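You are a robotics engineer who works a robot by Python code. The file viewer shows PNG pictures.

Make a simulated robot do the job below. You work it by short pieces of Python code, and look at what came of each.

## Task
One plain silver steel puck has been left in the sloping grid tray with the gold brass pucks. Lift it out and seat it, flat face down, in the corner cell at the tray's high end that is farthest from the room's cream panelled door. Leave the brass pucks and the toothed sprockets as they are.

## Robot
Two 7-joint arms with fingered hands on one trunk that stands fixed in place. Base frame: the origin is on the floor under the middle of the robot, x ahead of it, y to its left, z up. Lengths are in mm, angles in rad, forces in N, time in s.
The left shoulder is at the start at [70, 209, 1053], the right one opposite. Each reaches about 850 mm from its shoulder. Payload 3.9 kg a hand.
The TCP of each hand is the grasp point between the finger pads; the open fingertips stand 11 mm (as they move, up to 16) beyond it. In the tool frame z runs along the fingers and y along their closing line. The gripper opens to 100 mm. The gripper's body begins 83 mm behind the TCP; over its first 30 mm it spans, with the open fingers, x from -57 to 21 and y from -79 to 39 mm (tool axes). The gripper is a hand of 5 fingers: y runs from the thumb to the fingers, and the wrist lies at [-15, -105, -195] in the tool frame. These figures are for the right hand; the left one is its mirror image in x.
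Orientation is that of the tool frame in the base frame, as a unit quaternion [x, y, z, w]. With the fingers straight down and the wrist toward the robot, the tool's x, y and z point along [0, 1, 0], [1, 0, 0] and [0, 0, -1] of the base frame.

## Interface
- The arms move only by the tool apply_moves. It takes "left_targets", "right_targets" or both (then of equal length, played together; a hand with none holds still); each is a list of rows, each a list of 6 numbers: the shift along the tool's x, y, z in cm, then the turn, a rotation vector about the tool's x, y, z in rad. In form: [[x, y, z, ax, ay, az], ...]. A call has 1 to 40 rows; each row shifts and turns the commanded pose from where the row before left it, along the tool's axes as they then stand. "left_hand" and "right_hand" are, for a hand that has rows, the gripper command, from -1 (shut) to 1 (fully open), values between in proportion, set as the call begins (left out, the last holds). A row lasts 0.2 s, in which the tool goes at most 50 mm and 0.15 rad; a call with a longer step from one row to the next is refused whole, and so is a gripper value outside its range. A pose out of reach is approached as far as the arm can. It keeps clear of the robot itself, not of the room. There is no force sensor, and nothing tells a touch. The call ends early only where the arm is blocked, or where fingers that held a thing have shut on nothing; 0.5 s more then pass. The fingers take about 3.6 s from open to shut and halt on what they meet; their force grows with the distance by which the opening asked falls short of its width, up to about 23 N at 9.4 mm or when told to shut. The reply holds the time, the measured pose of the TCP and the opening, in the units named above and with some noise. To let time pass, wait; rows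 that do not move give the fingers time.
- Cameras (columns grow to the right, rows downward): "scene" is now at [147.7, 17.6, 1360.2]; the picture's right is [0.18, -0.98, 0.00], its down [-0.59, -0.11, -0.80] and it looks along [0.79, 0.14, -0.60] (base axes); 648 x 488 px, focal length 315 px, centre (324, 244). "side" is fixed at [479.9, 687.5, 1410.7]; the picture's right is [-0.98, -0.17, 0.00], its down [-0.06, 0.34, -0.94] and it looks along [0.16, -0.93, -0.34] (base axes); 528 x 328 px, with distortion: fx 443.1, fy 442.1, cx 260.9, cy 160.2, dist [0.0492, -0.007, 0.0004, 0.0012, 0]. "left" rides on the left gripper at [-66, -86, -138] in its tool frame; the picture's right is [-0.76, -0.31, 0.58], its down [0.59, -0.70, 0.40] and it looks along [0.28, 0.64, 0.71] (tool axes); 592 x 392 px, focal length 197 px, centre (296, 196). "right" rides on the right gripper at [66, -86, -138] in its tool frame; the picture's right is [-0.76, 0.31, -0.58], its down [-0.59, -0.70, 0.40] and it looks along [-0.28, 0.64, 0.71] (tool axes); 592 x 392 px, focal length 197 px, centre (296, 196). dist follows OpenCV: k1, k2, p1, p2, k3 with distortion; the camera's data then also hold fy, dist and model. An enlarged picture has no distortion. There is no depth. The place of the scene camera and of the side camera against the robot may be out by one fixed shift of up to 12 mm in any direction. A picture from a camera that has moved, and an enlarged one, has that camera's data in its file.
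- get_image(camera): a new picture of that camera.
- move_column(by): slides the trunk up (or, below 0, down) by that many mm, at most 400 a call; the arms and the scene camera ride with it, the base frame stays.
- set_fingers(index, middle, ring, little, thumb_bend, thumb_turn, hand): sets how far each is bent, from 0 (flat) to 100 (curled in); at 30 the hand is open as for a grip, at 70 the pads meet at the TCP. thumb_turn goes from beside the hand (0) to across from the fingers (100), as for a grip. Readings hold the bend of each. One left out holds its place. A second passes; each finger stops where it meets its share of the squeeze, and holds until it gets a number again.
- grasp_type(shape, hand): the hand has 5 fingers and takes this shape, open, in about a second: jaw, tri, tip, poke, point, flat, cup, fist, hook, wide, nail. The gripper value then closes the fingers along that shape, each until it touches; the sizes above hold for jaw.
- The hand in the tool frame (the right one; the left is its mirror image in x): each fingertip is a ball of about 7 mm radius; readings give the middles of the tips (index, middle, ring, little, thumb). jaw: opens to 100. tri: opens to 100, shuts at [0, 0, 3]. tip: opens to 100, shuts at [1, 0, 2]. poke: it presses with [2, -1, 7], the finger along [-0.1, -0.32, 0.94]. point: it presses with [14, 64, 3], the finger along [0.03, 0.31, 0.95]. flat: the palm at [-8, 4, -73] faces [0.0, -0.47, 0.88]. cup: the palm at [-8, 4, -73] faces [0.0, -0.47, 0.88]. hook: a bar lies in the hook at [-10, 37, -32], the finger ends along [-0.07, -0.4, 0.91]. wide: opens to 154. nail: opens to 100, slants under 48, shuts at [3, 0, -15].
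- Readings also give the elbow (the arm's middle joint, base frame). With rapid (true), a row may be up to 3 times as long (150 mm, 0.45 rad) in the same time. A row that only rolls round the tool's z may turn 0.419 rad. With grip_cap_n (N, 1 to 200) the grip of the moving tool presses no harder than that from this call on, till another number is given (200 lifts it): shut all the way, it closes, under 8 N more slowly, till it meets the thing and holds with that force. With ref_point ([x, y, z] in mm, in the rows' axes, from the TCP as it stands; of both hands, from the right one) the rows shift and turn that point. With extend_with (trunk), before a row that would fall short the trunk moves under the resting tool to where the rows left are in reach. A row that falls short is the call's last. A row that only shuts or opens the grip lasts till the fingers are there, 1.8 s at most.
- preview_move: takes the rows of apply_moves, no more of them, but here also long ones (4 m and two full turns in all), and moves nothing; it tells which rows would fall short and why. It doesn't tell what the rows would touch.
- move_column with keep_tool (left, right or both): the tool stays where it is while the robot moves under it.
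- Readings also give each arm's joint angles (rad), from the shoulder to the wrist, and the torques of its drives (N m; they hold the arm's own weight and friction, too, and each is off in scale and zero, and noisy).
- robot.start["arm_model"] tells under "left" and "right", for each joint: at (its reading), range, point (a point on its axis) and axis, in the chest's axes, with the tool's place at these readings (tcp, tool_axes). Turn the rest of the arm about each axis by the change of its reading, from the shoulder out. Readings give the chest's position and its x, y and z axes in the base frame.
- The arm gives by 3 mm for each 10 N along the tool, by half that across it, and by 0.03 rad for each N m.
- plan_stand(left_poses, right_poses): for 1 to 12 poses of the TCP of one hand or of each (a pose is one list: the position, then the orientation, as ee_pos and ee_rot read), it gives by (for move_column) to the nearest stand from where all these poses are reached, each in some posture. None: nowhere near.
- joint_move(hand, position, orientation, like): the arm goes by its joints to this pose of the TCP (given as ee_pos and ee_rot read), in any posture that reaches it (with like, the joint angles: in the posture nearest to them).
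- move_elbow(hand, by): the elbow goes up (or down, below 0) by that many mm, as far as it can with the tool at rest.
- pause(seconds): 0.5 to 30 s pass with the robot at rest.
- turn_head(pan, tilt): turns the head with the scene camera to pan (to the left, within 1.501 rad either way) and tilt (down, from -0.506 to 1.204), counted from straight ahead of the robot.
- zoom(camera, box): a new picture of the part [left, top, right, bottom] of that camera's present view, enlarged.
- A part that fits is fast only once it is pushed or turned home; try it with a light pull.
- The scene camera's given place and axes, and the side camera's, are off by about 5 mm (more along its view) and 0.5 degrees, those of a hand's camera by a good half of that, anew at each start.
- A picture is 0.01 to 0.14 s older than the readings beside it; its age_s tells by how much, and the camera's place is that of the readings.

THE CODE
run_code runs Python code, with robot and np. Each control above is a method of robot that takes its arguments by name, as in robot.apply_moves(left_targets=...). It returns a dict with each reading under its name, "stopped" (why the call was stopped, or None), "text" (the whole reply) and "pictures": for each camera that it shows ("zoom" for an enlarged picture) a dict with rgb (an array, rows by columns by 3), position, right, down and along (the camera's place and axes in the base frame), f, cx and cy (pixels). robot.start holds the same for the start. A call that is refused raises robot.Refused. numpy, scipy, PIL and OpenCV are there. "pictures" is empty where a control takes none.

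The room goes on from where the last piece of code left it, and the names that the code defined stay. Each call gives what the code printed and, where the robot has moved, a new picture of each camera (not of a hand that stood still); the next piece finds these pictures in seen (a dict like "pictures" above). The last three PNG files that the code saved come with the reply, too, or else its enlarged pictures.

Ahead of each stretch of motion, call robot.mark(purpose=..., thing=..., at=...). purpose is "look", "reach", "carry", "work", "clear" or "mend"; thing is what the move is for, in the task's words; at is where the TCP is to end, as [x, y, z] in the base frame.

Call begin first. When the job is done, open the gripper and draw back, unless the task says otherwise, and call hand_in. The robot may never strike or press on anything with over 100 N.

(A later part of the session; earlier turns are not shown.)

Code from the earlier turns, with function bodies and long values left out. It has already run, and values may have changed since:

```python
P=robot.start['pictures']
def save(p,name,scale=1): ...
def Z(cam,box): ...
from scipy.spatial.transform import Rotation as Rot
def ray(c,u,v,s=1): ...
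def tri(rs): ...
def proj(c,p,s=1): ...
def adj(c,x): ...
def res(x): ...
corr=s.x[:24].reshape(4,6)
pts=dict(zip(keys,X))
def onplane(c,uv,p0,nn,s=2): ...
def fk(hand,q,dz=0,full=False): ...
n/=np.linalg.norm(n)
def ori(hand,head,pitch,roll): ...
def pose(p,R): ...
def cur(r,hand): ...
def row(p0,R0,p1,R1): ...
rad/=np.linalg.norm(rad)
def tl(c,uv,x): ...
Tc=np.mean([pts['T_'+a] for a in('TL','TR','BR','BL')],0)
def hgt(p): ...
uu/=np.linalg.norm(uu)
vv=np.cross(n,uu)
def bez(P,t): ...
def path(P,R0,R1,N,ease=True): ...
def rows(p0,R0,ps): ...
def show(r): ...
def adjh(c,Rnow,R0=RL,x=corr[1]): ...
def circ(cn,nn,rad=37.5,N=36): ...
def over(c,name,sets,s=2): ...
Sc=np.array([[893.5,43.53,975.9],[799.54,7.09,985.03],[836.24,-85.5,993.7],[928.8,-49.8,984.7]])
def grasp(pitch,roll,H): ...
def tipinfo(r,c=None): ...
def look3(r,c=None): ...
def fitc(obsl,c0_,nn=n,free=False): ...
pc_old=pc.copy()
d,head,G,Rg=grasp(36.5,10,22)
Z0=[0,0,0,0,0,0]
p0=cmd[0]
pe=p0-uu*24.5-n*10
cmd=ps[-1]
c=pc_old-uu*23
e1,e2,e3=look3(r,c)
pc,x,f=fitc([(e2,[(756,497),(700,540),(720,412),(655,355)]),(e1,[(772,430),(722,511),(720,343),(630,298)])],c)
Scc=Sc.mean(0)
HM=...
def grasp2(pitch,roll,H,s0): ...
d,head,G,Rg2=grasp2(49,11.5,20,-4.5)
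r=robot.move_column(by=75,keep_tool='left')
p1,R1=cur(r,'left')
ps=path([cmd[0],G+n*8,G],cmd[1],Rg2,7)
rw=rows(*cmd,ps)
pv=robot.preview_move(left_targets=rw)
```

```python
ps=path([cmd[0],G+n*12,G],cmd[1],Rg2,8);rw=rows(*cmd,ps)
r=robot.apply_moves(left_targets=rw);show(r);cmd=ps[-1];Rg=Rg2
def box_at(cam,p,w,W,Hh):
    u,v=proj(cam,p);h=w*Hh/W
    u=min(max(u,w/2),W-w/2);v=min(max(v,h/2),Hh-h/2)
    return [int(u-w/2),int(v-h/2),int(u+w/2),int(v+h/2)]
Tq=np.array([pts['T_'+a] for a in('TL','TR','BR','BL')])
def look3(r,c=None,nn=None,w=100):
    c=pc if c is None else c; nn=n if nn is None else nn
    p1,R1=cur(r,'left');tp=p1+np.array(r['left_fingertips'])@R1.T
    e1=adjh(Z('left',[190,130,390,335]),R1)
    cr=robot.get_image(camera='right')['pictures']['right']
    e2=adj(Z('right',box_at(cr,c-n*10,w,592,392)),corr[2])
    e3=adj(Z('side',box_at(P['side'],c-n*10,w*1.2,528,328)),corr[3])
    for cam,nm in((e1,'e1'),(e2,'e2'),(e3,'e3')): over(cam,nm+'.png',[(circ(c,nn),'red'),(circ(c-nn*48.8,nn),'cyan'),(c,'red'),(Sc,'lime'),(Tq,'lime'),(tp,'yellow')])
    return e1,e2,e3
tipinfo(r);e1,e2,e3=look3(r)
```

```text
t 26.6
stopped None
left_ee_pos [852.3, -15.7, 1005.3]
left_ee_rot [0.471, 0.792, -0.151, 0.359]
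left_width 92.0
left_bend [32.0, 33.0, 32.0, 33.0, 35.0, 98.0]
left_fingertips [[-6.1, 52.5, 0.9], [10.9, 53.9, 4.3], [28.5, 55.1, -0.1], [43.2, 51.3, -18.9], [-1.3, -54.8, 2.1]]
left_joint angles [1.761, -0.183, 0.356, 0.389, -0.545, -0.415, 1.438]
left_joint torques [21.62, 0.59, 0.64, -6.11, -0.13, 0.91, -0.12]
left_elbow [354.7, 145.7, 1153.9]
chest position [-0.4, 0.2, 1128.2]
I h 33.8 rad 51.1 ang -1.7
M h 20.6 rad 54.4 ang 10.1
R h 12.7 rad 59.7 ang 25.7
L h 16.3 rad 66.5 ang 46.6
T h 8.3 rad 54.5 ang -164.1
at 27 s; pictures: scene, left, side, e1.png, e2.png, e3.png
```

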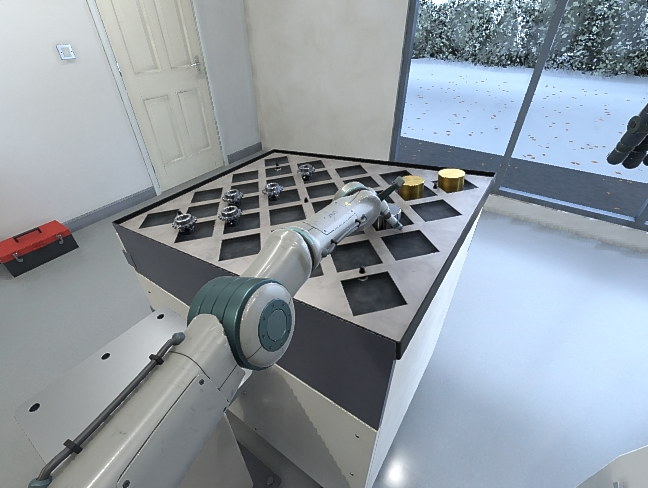

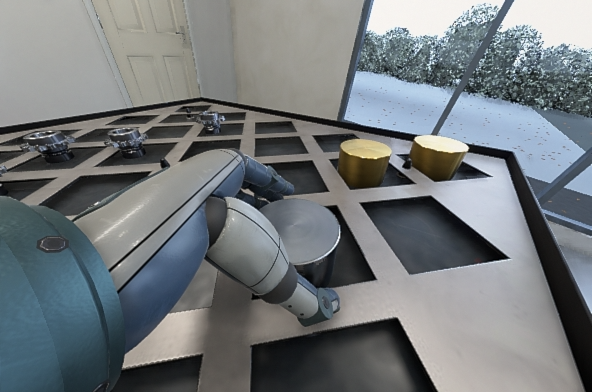

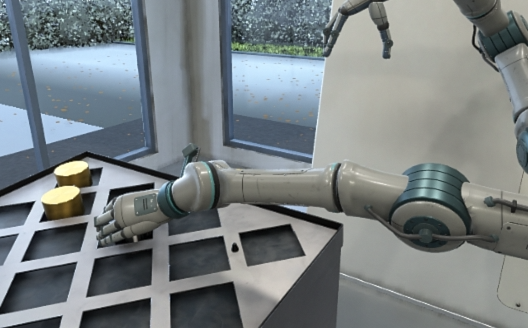

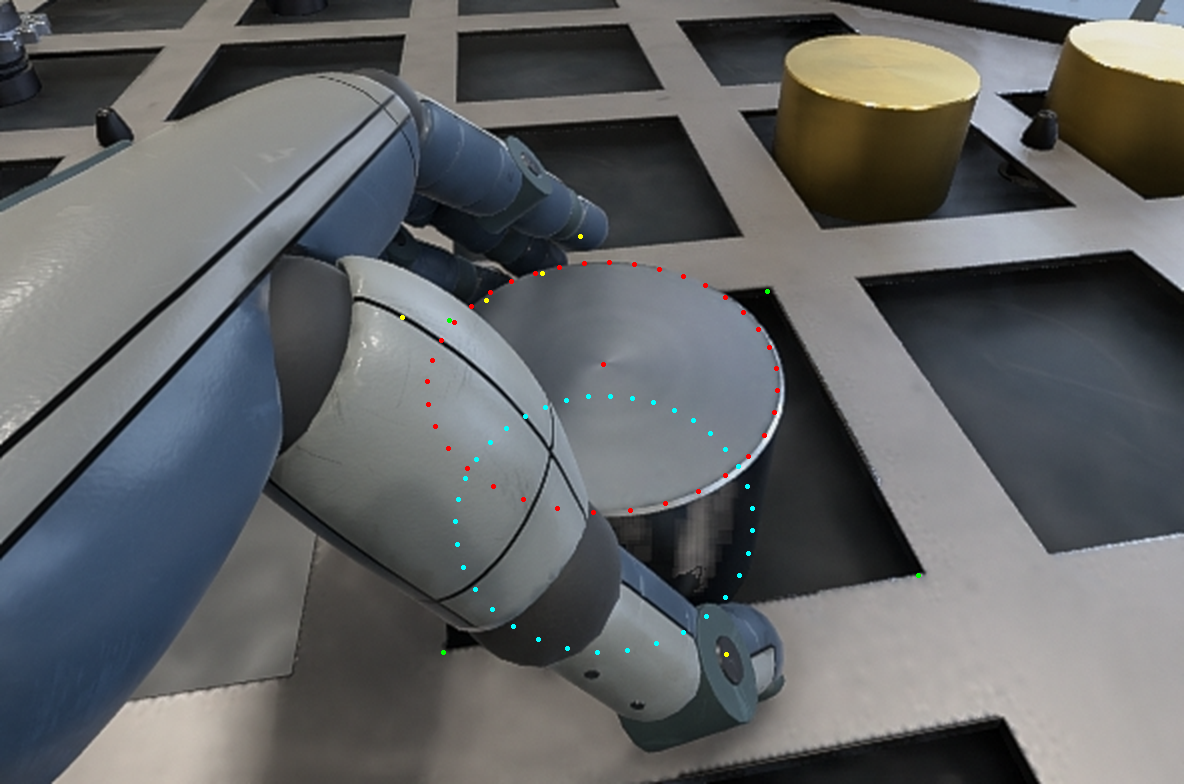

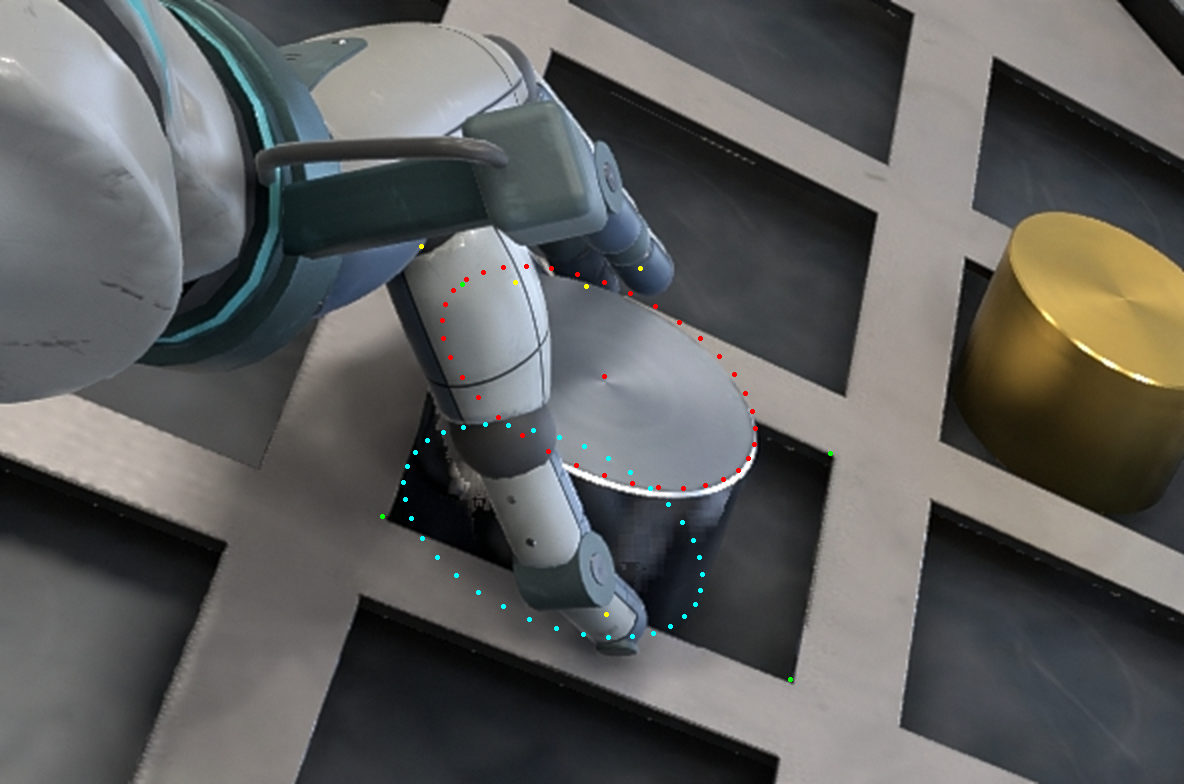

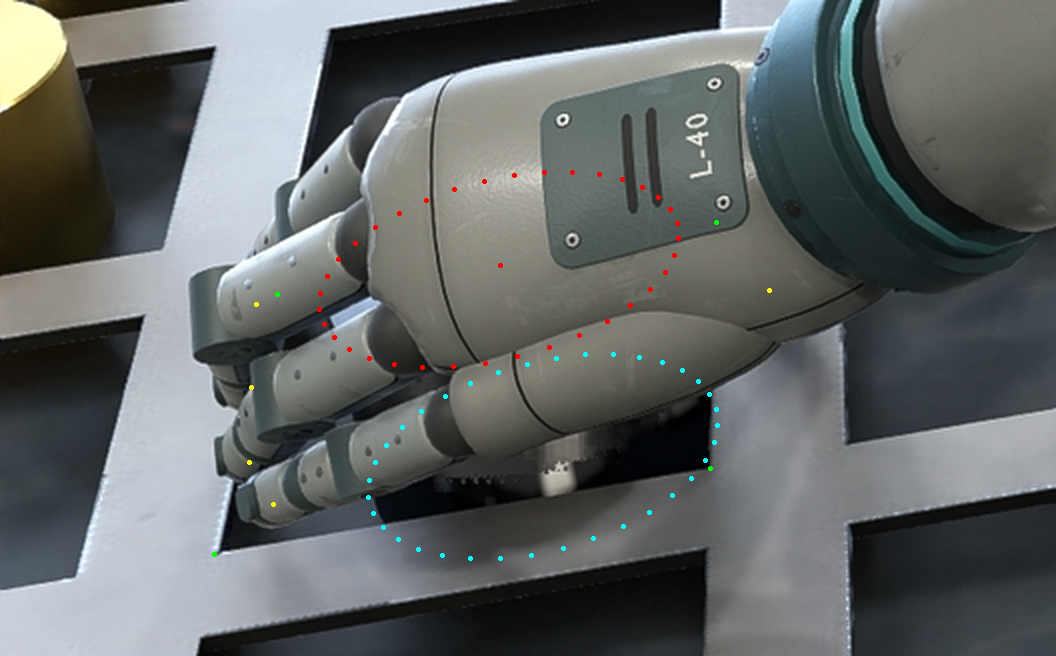

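```python
G=G-n*1.0
rw=[row(*cmd,G,Rg)]+[Z0]*10
r=robot.apply_moves(left_targets=rw,left_hand=-1);show(r);cmd=(G,Rg)
tipinfo(r);e1,e2,e3=look3(r)
```

```text
t 30.0
stopped None
left_ee_pos [851.5, -16.9, 1004.5]
left_ee_rot [0.471, 0.791, -0.152, 0.359]
left_width 67.5
left_bend [40.0, 43.0, 45.0, 46.0, 44.0, 99.0]
left_fingertips [[-5.7, 44.3, 2.5], [11.7, 41.2, 4.1], [26.8, 39.4, 0.1], [42.5, 38.7, -14.2], [-1.5, -42.0, 3.3]]
left_joint angles [1.758, -0.183, 0.361, 0.386, -0.543, -0.415, 1.433]
left_joint torques [19.66, 0.36, 0.54, -5.09, -0.14, 0.34, -0.22]
left_elbow [351.3, 146.3, 1152.5]
chest position [-0.4, 0.1, 1128.1]
I h 29.7 rad 42.7 ang -5.8
M h 16.7 rad 40.8 ang 10.6
R h 9.5 rad 43.2 ang 29.4
L h 9.7 rad 53.9 ang 51.4
T h 9.2 rad 43.4 ang -160.3
at 30 s; pictures: scene, left, side, e1.png, e2.png, e3.png
```

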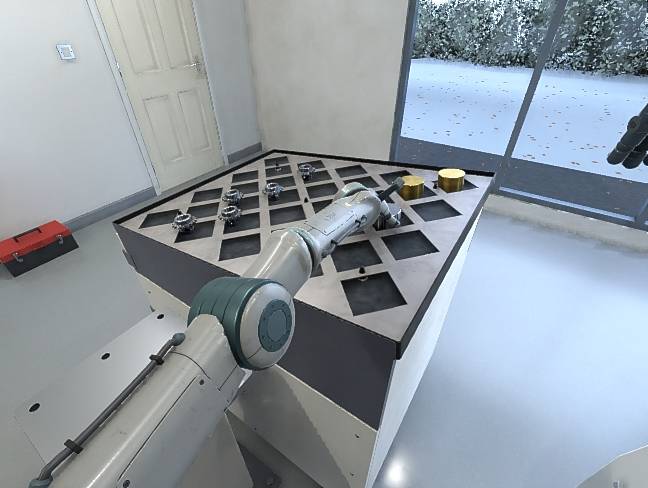

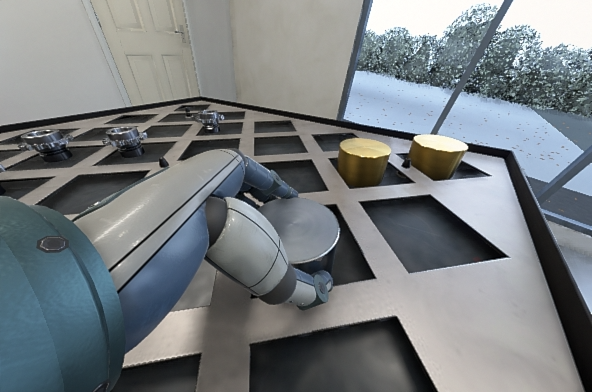

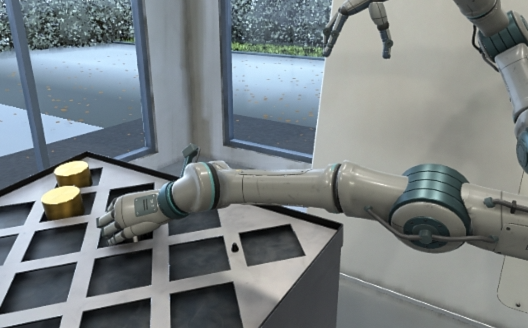

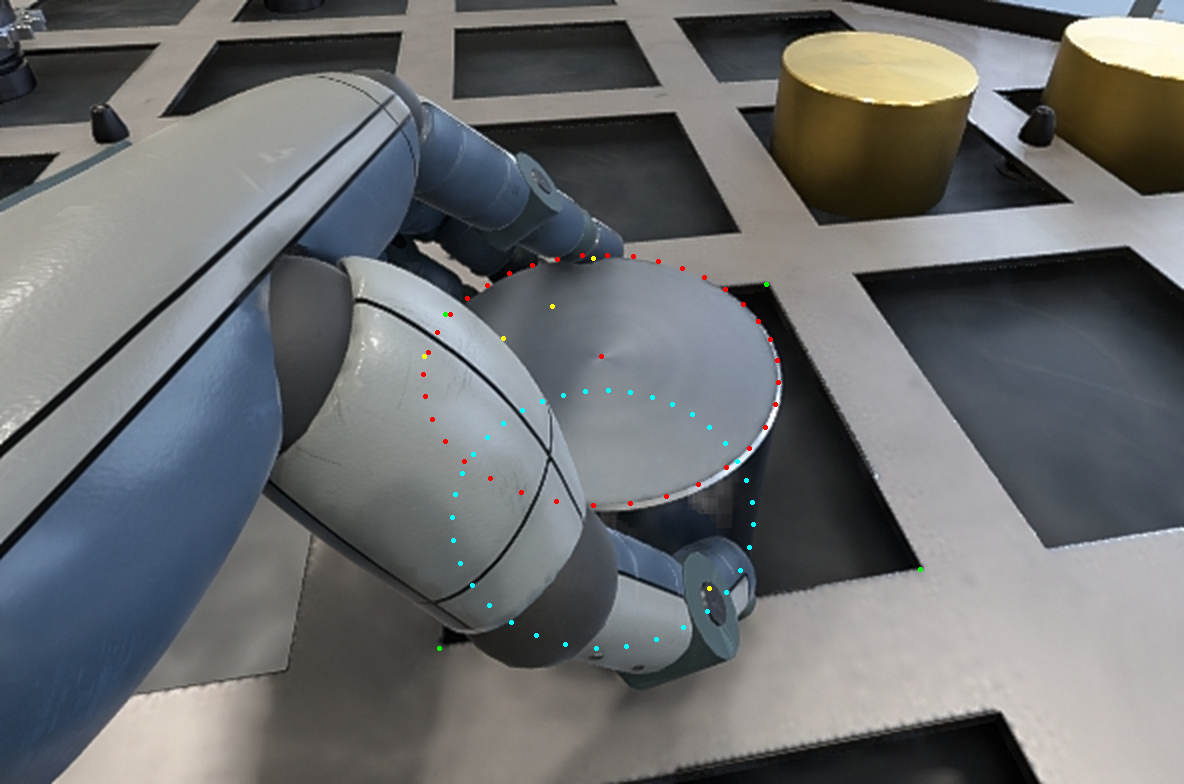

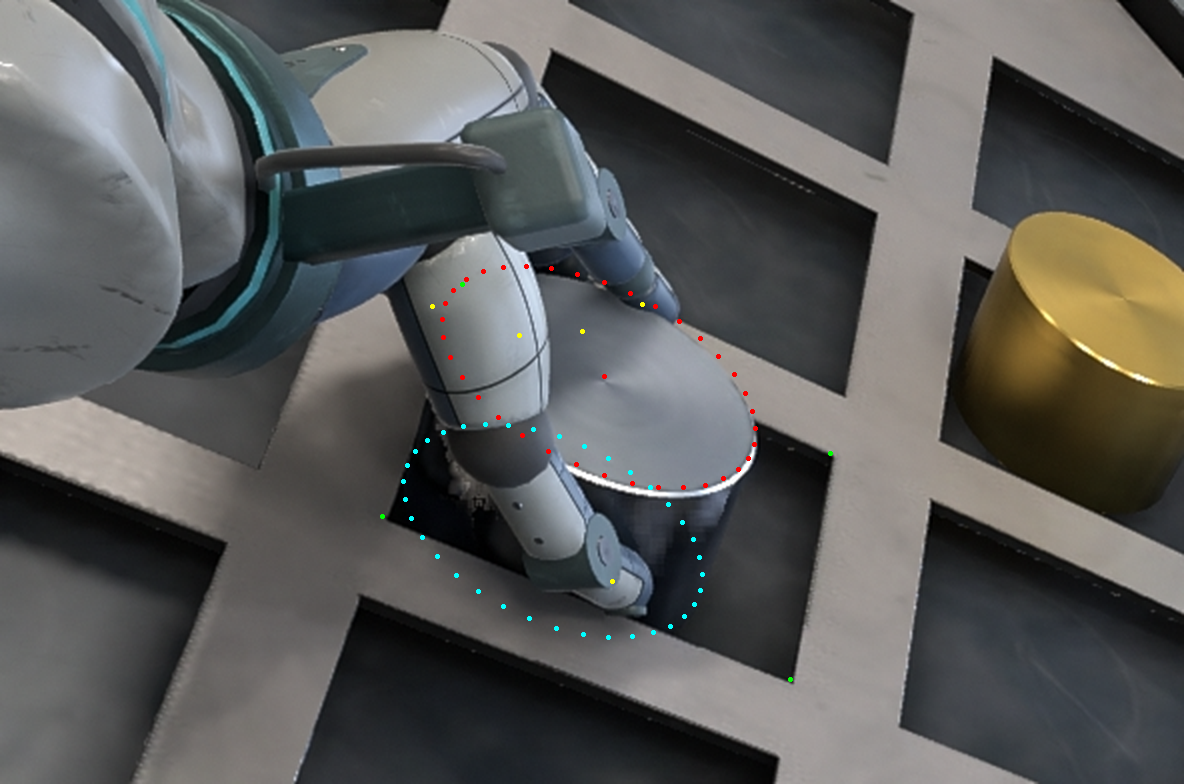

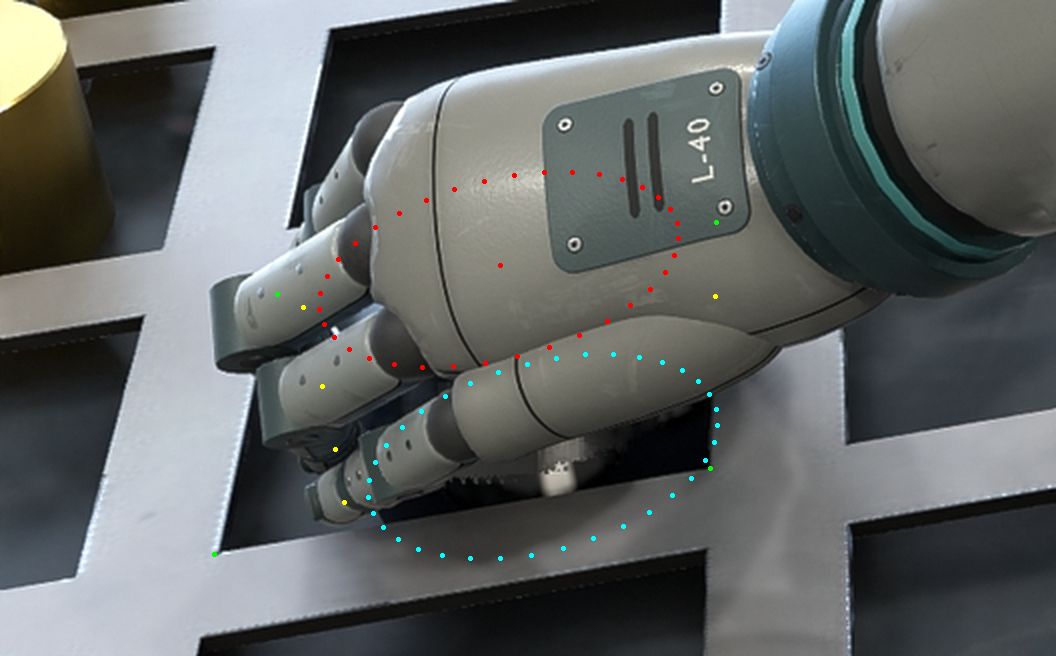

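```python
p1,R1=cur(r,'left');pin_t=R1.T@(pc-p1);n_t=R1.T@n
hs=[2,4.5,7,9,10.5,12,13.5,15,16.5,18,19.5]
ps=[(G+n*h+(uu-vv)*min(1,h/15),Rg) for h in hs];rw=rows(*cmd,ps)
pv=robot.preview_move(left_targets=rw);print(pv['text'])
if pv['text'].startswith('every row'):
    robot.mark(purpose='carry',thing='silver steel puck',at=[float(v) for v in Tc+n*20])
    r=robot.apply_moves(left_targets=rw);show(r);cmd=ps[-1]
p1,R1=cur(r,'left');c=p1+R1@pin_t
print(cmd[0],hgt(c))
tipinfo(r,c);e1,e2,e3=look3(r,c,R1@n_t)
```

```text
every row is in reach
left fingertips at the last pose, as now bent (base frame): [[896.0, 3.0, 1030.0], [888.0, 12.0, 1016.0], [880.0, 23.0, 1008.0], [869.0, 40.0, 1007.0], [821.0, -39.0, 1018.0]]
t 32.5
stopped None
left_ee_pos [855.1, -17.4, 1016.7]
left_ee_rot [0.472, 0.792, -0.153, 0.356]
left_width 63.9
left_bend [47.0, 41.0, 44.0, 46.0, 47.0, 98.0]
left_fingertips [[-5.4, 33.7, 5.0], [11.1, 42.8, 3.4], [29.6, 40.3, -0.1], [42.5, 38.7, -14.2], [-3.1, -38.0, 2.6]]
left_joint angles [1.721, -0.195, 0.417, 0.272, -0.503, -0.501, 1.37]
left_joint torques [28.16, 3.67, 0.03, -10.45, -0.64, 1.97, 0.19]
left_elbow [351.9, 142.3, 1141.3]
chest position [1.9, -0.8, 1127.0]
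[ 855.104  -14.068 1023.576] 46.77501777833688
I h 37.7 rad 33.6 ang -12.5
M h 30.0 rad 42.1 ang 10.6
R h 20.2 rad 45.1 ang 31.7
L h 21.9 rad 53.9 ang 51.5
T h 24.0 rad 40.1 ang -158.6
at 33 s; pictures: scene, left, side, e1.png, e2.png, e3.png
```

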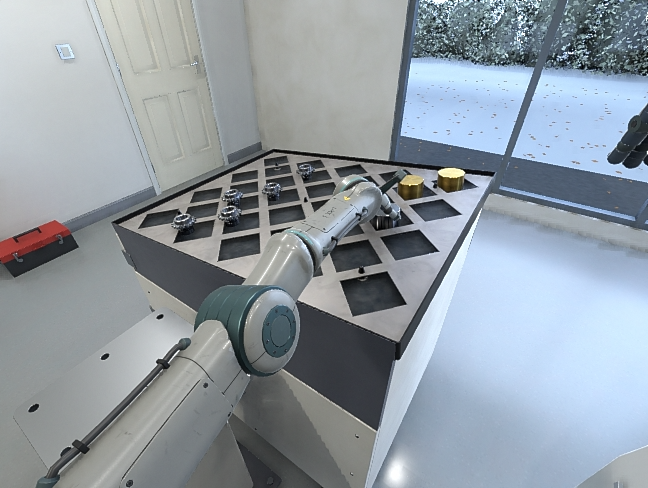

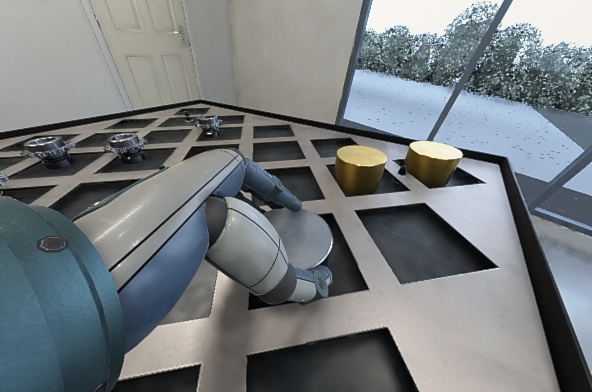

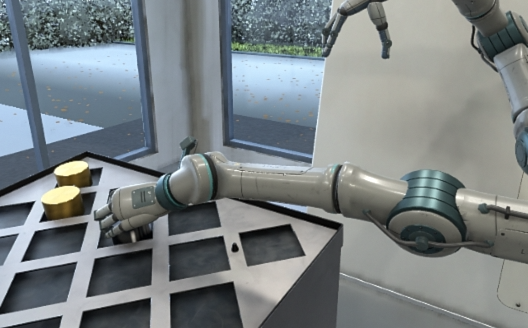

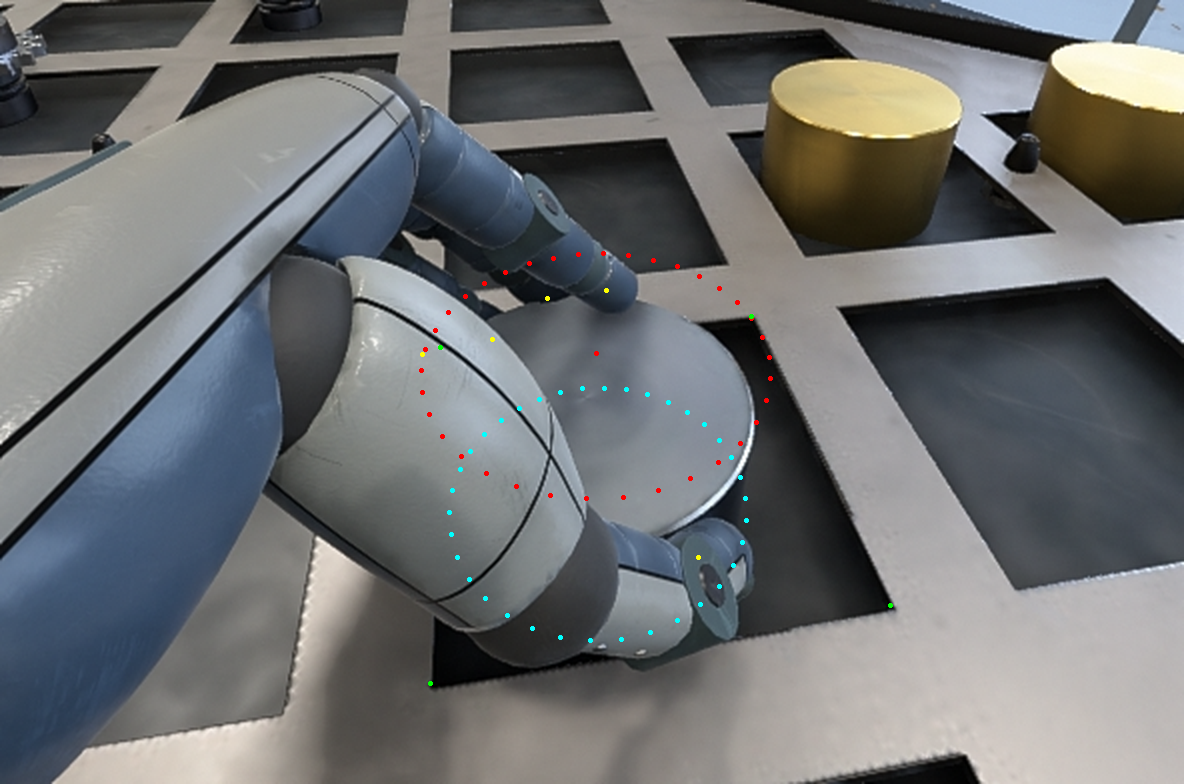

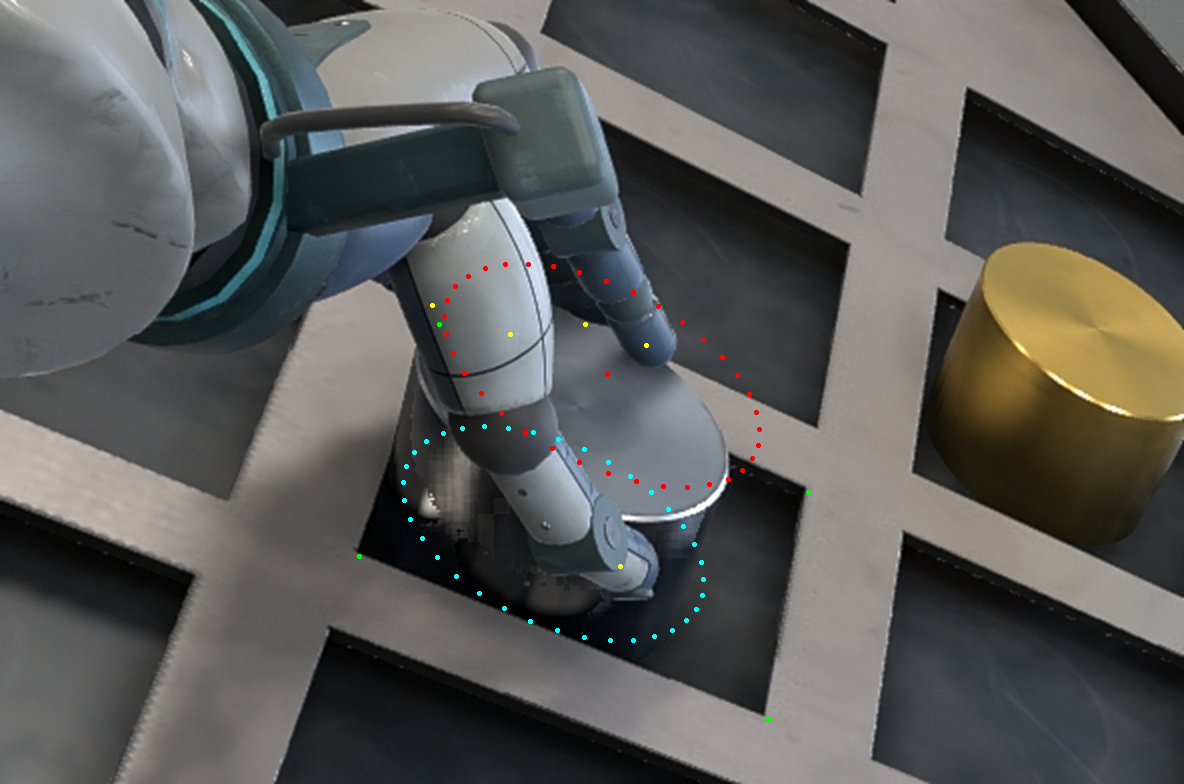

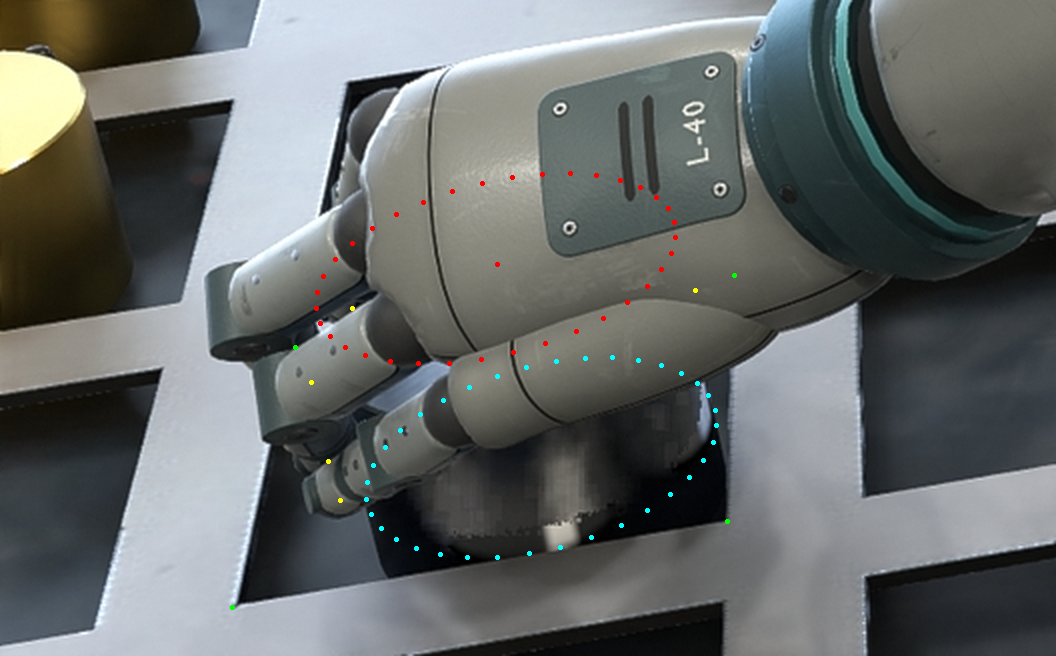

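```python
def grasp2(pitch,roll,H,s0):
    best=None
    for head in np.arange(-65,-40,1.):
        R=ori('left',head,pitch,roll);hd=np.cross(R[:,1],n);hd/=np.linalg.norm(hd)
        G=pc-n*(hgt(pc)-H)-hd*s0
        d=np.linalg.norm(G+R@np.array([15,-105,-195])-[70,208.7,1128])
        if best is None or d<best[0]:best=(d,head,G,R)
    return best
for a in((42,3,15,1),(44,3,15,1),(44,5,16,1),(46,5,16,1)): print(a,grasp2(*a)[:3])
d,head,G3,R3=grasp2(43,3,15,1)
up=G3+n*54-rad*6
robot.mark(purpose='mend',thing='silver steel puck',at=[float(v) for v in G3])
low=(cmd[0]-n*5,cmd[1])
r=robot.apply_moves(left_targets=rows(*cmd,[low]));cmd=low
r=robot.apply_moves(left_targets=[Z0],left_hand=1);show(r)
if r['left_width']>90:
    ps=path([cmd[0],up],cmd[1],R3,5)
    r=robot.apply_moves(left_targets=rows(*cmd,ps));cmd=ps[-1];show(r)
    r=robot.grasp_type(shape='tri',hand='left');show(r)
tipinfo(r);e1,e2,e3=look3(r,w=130)
```

```text
(42, 3, 15, 1) (np.float64(621.8473389732187), np.float64(-50.0), array([849.69 , -11.573, 999.877]))
(44, 3, 15, 1) (np.float64(625.1618276101148), np.float64(-51.0), array([849.703, -11.562, 999.875]))
(44, 5, 16, 1) (np.float64(622.692528886332), np.float64(-52.0), array([ 849.768,  -11.436, 1000.865]))
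(46, 5, 16, 1) (np.float64(625.9772652464345), np.float64(-53.0), array([ 849.781,  -11.426, 1000.864]))
t 34.6
stopped None
left_ee_pos [854.7, -14.3, 1018.7]
left_ee_rot [0.471, 0.792, -0.151, 0.357]
left_width 97.8
left_bend [30.0, 30.0, 30.0, 30.0, 25.0, 98.0]
left_fingertips [[-6.3, 55.3, -0.1], [11.1, 57.1, 3.7], [26.6, 57.4, 0.0], [42.7, 53.6, -21.6], [-0.7, -57.8, 1.5]]
left_joint angles [1.738, -0.188, 0.403, 0.305, -0.51, -0.485, 1.386]
left_joint torques [21.91, 0.03, 0.77, -6.71, -0.14, 1.04, -0.08]
left_elbow [351.2, 142.9, 1145.1]
chest position [0.6, -0.7, 1126.8]
t 36.0
stopped None
left_ee_pos [846.7, -3.7, 1052.5]
left_ee_rot [0.375, 0.824, -0.207, 0.372]
left_width 97.8
left_bend [30.0, 30.0, 30.0, 30.0, 26.0, 98.0]
left_fingertips [[-6.3, 55.3, -0.1], [11.1, 57.1, 3.7], [26.6, 57.4, 0.0], [42.7, 53.6, -21.6], [-0.7, -57.8, 1.5]]
left_joint angles [1.906, -0.164, 0.34, 0.496, -0.459, -0.534, 1.682]
left_joint torques [21.46, 1.14, 0.55, -7.16, -0.34, 0.88, -0.06]
left_elbow [349.0, 148.6, 1193.7]
chest position [0.4, -0.6, 1126.8]
t 36.9
stopped None
left_ee_pos [846.8, -3.7, 1052.6]
left_ee_rot [0.376, 0.823, -0.208, 0.371]
left_width 97.5
left_bend [31.0, 30.0, 91.0, 92.0, 25.0, 98.0]
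left_fingertips [[-7.3, 54.4, -0.4], [9.4, 57.4, 3.2], [24.1, -16.1, -37.6], [35.4, -14.1, -41.7], [-0.7, -57.8, 1.5]]
left_joint angles [1.906, -0.164, 0.34, 0.494, -0.461, -0.534, 1.681]
left_joint torques [21.84, 1.5, 0.7, -7.11, -0.1, 0.91, -0.11]
left_elbow [349.0, 148.6, 1193.7]
chest position [0.5, -0.7, 1126.8]
I h 76.3 rad 50.8 ang 19.3
M h 61.8 rad 55.4 ang 28.2
R h 75.3 rad 53.6 ang 129.5
L h 69.9 rad 63.0 ang 124.0
T h 64.7 rad 61.1 ang -166.2
at 37 s; pictures: scene, left, side, e1.png, e2.png, e3.png
```

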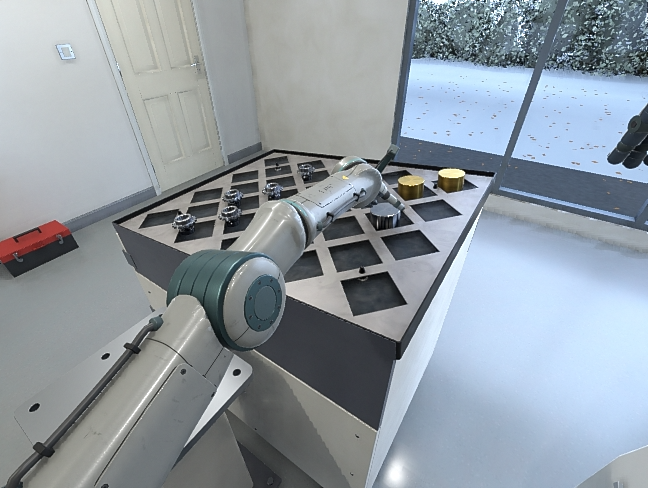

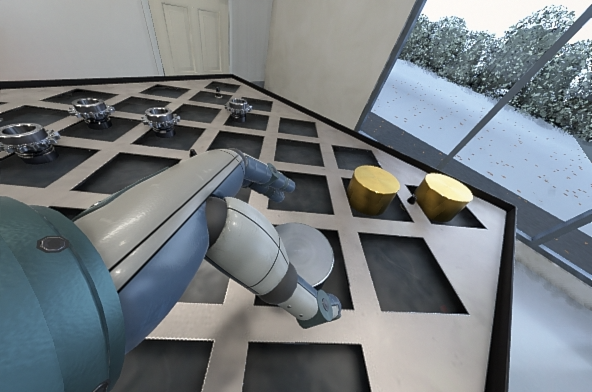

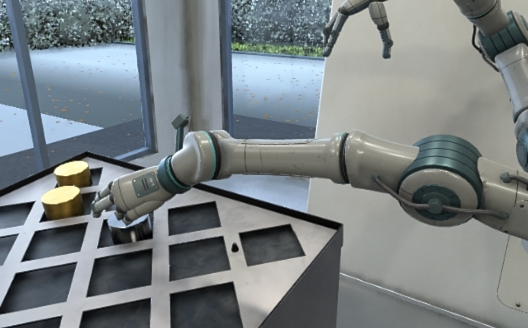

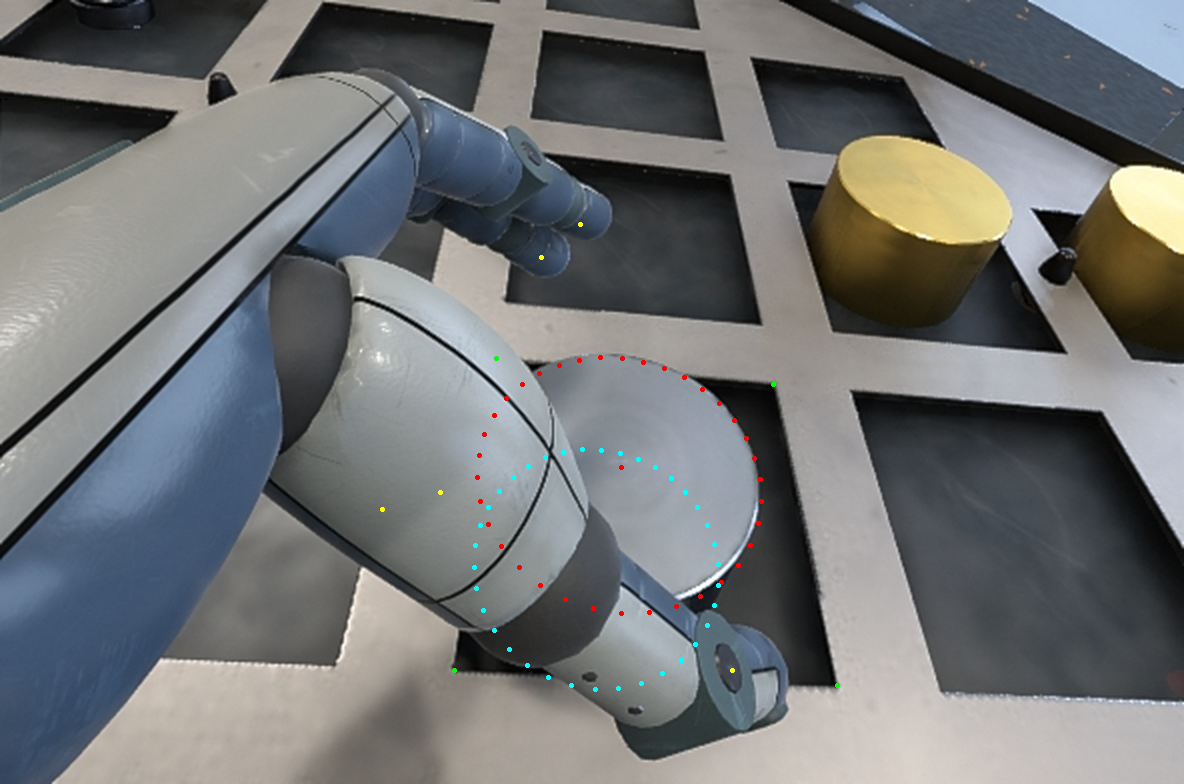

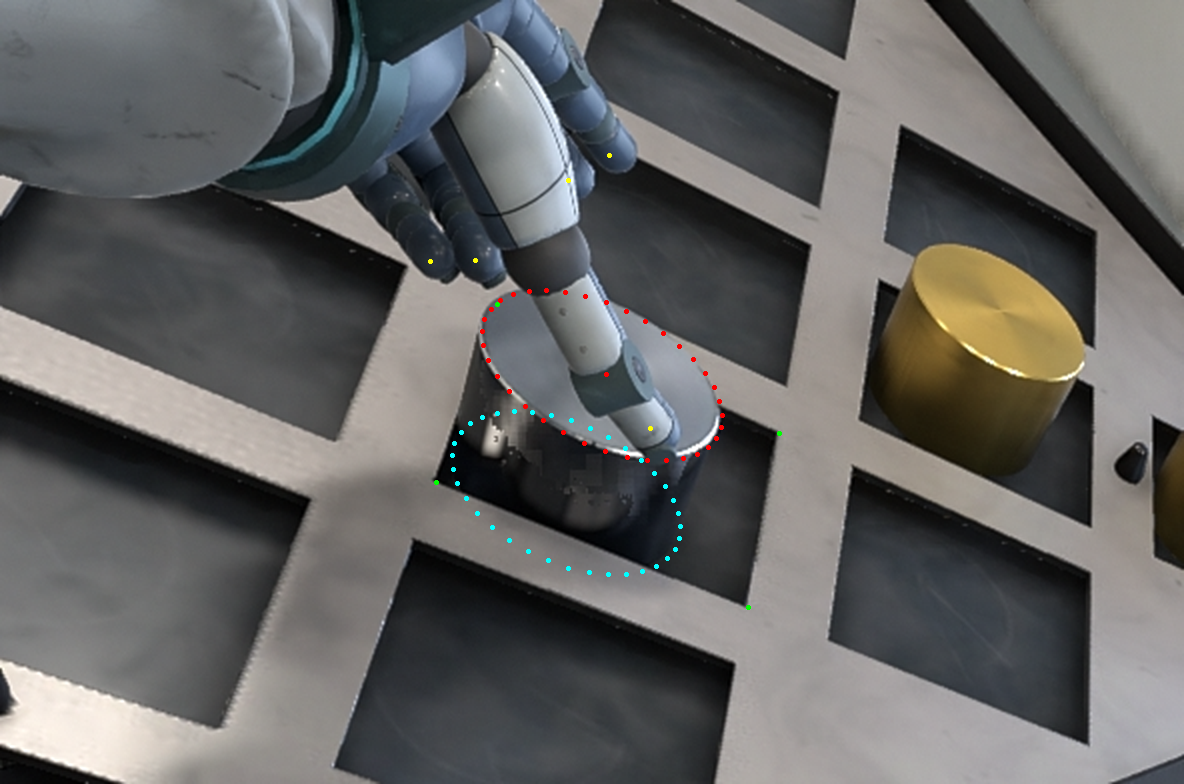

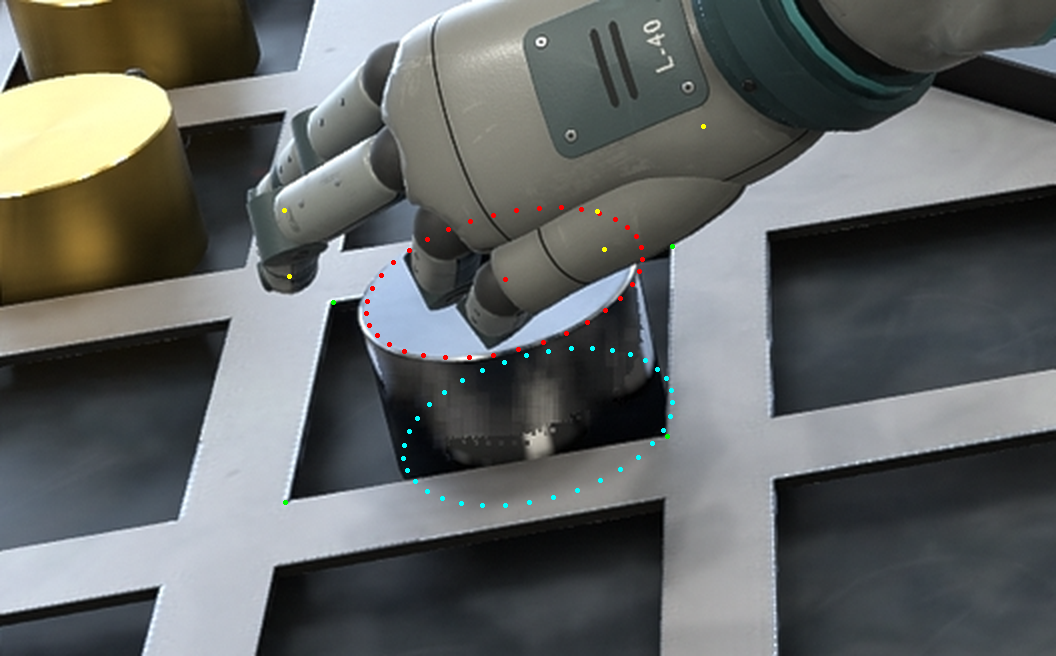

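```python
p1,R1=cur(r,'left');J={}
for nm,u3,u2 in(('RPIP',(440,278),(437,182)),('LPIP',(495,316),(386,186))):
    p,e=tri([ray(e3,*u3,2),ray(e2,*u2,2)]);J[nm]=R1.T@(p-p1);print(nm,J[nm].round(1),e)
for nm,u2,x in(('RDIP',(457,222),25),('Rtip',(487,267),24),('LDIP',(412,226),37.5),('Ltip',(440,262),35.4)):
    J[nm]=R1.T@(onplane(e2,u2,p1+R1[:,0]*x,R1[:,0])-p1);print(nm,J[nm].round(1))
pc,x,f=fitc([(e2,[(720,425),(478,330),(510,290),(580,440)]),(e1,[(759,490),(690,594),(612,353),(700,384)]),(e3,[(359,312),(450,360)])],pc);print(pc,x,f,(pc-Scc)@uu,(pc-Scc)@vv)
HM={'I':([-7.5,42,3],0),'M':([9.4,42,4.5],0),'Mo':([9.4,54,4],0),'T':([-0.7,-42.5,3.8],0),'To':([-0.7,-54,3.2],0)}
for k,v in J.items():HM[k]=(v,0)
for a in((43,3,15,1),(43,4,15.5,1),(42,4,15.5,0),(43,5,16.5,1)):
    d,head,G_,R=grasp2(*a);o={}
    for k,v in HM.items():
        t=G_+R@np.array(v[0]);q=t-pc
        o[k]=(round(float(hgt(t)-v[1]),1),round(float(np.hypot(q@vv,q@uu)),1),round(float(np.degrees(np.arctan2(q@vv,q@uu)))),round(float((t-Scc)@uu)),round(float((t-Scc)@vv)))
    print(a,head,G_.round(1),round(d,1),o)
```

```text
RPIP [ 31.3  25.4 -35.7] [1.8, 1.8]
LPIP [ 44.3  17.6 -45. ] [0.9, 0.9]
RDIP [ 25.   -5.2 -42.5]
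Rtip [ 24.  -12.1 -31.7]
LDIP [ 37.5  -2.3 -45. ]
Ltip [ 35.4  -9.  -36.7]
[ 852.848   -8.879 1019.087] [1.861 0.584] [ 0.099  0.722  0.937  0.422  0.244  0.066  0.292  0.292 -0.057 -1.022] -9.498905375430098 12.624156165588074
(43, 3, 15, 1) -51.0 [851.2 -10.4 999.7] 624.6 {'I': (20.6, 42.2, 9, 32, 19), 'M': (7.3, 42.7, 23, 30, 30), 'Mo': (8.2, 54.6, 23, 41, 34), 'T': (10.7, 42.4, -159, -49, -3), 'To': (10.5, 53.9, -160, -60, -6), 'RPIP': (17.8, 54.7, 80, 0, 67), 'LPIP': (14.2, 66.5, 92, -12, 79), 'RDIP': (25.4, 49.5, 115, -30, 58), 'Rtip': (18.4, 42.4, 125, -34, 47), 'LDIP': (18.1, 59.5, 110, -30, 69), 'Ltip': (13.7, 52.8, 118, -34, 59)}
(43, 4, 15.5, 1) -51.0 [ 851.2  -10.3 1000.2] 623.4 {'I': (21.9, 42.1, 9, 32, 19), 'M': (8.5, 42.8, 23, 30, 30), 'Mo': (9.7, 54.7, 23, 41, 34), 'T': (10.5, 42.3, -159, -49, -2), 'To': (10.1, 53.8, -160, -60, -6), 'RPIP': (18.7, 54.7, 80, 0, 67), 'LPIP': (15.0, 66.5, 92, -12, 79), 'RDIP': (25.8, 49.5, 115, -30, 58), 'Rtip': (18.7, 42.4, 125, -34, 47), 'LDIP': (18.6, 59.5, 110, -30, 68), 'Ltip': (14.0, 52.8, 118, -34, 59)}
(42, 4, 15.5, 0) -51.0 [ 851.9  -11.1 1000.2] 622.7 {'I': (22.0, 42.3, 8, 32, 18), 'M': (8.5, 42.7, 22, 30, 28), 'Mo': (9.6, 54.6, 21, 41, 33), 'T': (10.5, 42.4, -158, -49, -3), 'To': (10.1, 53.8, -159, -60, -7), 'RPIP': (17.9, 53.9, 80, 0, 66), 'LPIP': (13.9, 65.5, 92, -12, 78), 'RDIP': (25.0, 48.7, 115, -30, 57), 'Rtip': (18.0, 41.5, 125, -33, 47), 'LDIP': (17.6, 58.6, 110, -30, 68), 'Ltip': (13.2, 51.7, 118, -34, 58)}
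(43, 5, 16.5, 1) -52.0 [ 851.3  -10.2 1001.1] 622.3 {'I': (23.6, 42.0, 8, 32, 19), 'M': (10.3, 42.9, 22, 30, 29), 'Mo': (11.6, 54.8, 22, 41, 33), 'T': (10.7, 42.2, -160, -49, -2), 'To': (10.1, 53.7, -161, -60, -5), 'RPIP': (20.2, 54.7, 79, 1, 66), 'LPIP': (16.3, 66.5, 91, -11, 79), 'RDIP': (26.7, 49.6, 114, -30, 58), 'Rtip': (19.5, 42.4, 124, -33, 48), 'LDIP': (19.6, 59.5, 109, -29, 69), 'Ltip': (14.9, 52.8, 117, -33, 60)}
at 37 s; pictures: none, as the robot has not moved
```

```python
d,head,G,Rg=grasp2(42.5,3.5,14,1.5);hd=np.cross(Rg[:,1],n);hd/=np.linalg.norm(hd)
ps=path([cmd[0],G-hd*14+n*25,G-hd*12+n*2,G],cmd[1],Rg,9);rw=rows(*cmd,ps)
pv=robot.preview_move(left_targets=rw);print(d,G,pv['text'])
if pv['text'].startswith('every row'):
    robot.mark(purpose='mend',thing='silver steel puck',at=[float(v) for v in G])
    r=robot.apply_moves(left_targets=rw);show(r);cmd=ps[-1]
tipinfo(r);e1,e2,e3=look3(r)
```

```text
622.8273724892003 [850.851 -10.083 998.637] every row is in reach
left fingertips at the last pose, as now bent (base frame): [[896.0, 21.0, 1002.0], [892.0, 28.0, 986.0], [810.0, 14.0, 1004.0], [805.0, 23.0, 998.0], [806.0, -48.0, 1000.0]]
t 39.2
stopped None
left_ee_pos [848.7, -10.3, 996.5]
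left_ee_rot [0.377, 0.82, -0.205, 0.378]
left_width 98.1
left_bend [31.0, 30.0, 93.0, 95.0, 26.0, 98.0]
left_fingertips [[-7.3, 54.4, -0.4], [9.3, 56.9, 4.8], [24.1, -16.6, -41.0], [33.3, -16.4, -47.5], [-0.7, -57.8, 1.5]]
left_joint angles [1.792, -0.183, 0.323, 0.461, -0.585, -0.436, 1.751]
left_joint torques [21.58, 1.26, 0.78, -6.86, -0.12, 0.83, -0.14]
left_elbow [351.8, 146.8, 1161.7]
chest position [0.7, 0.0, 1128.3]
I h 20.7 rad 52.4 ang 15.9
M h 5.1 rad 56.1 ang 23.5
R h 20.5 rad 52.8 ang 128.7
L h 18.1 rad 63.1 ang 124.8
T h 7.7 rad 59.2 ang -163.3
at 39 s; pictures: scene, left, side, e1.png, e2.png, e3.png
```

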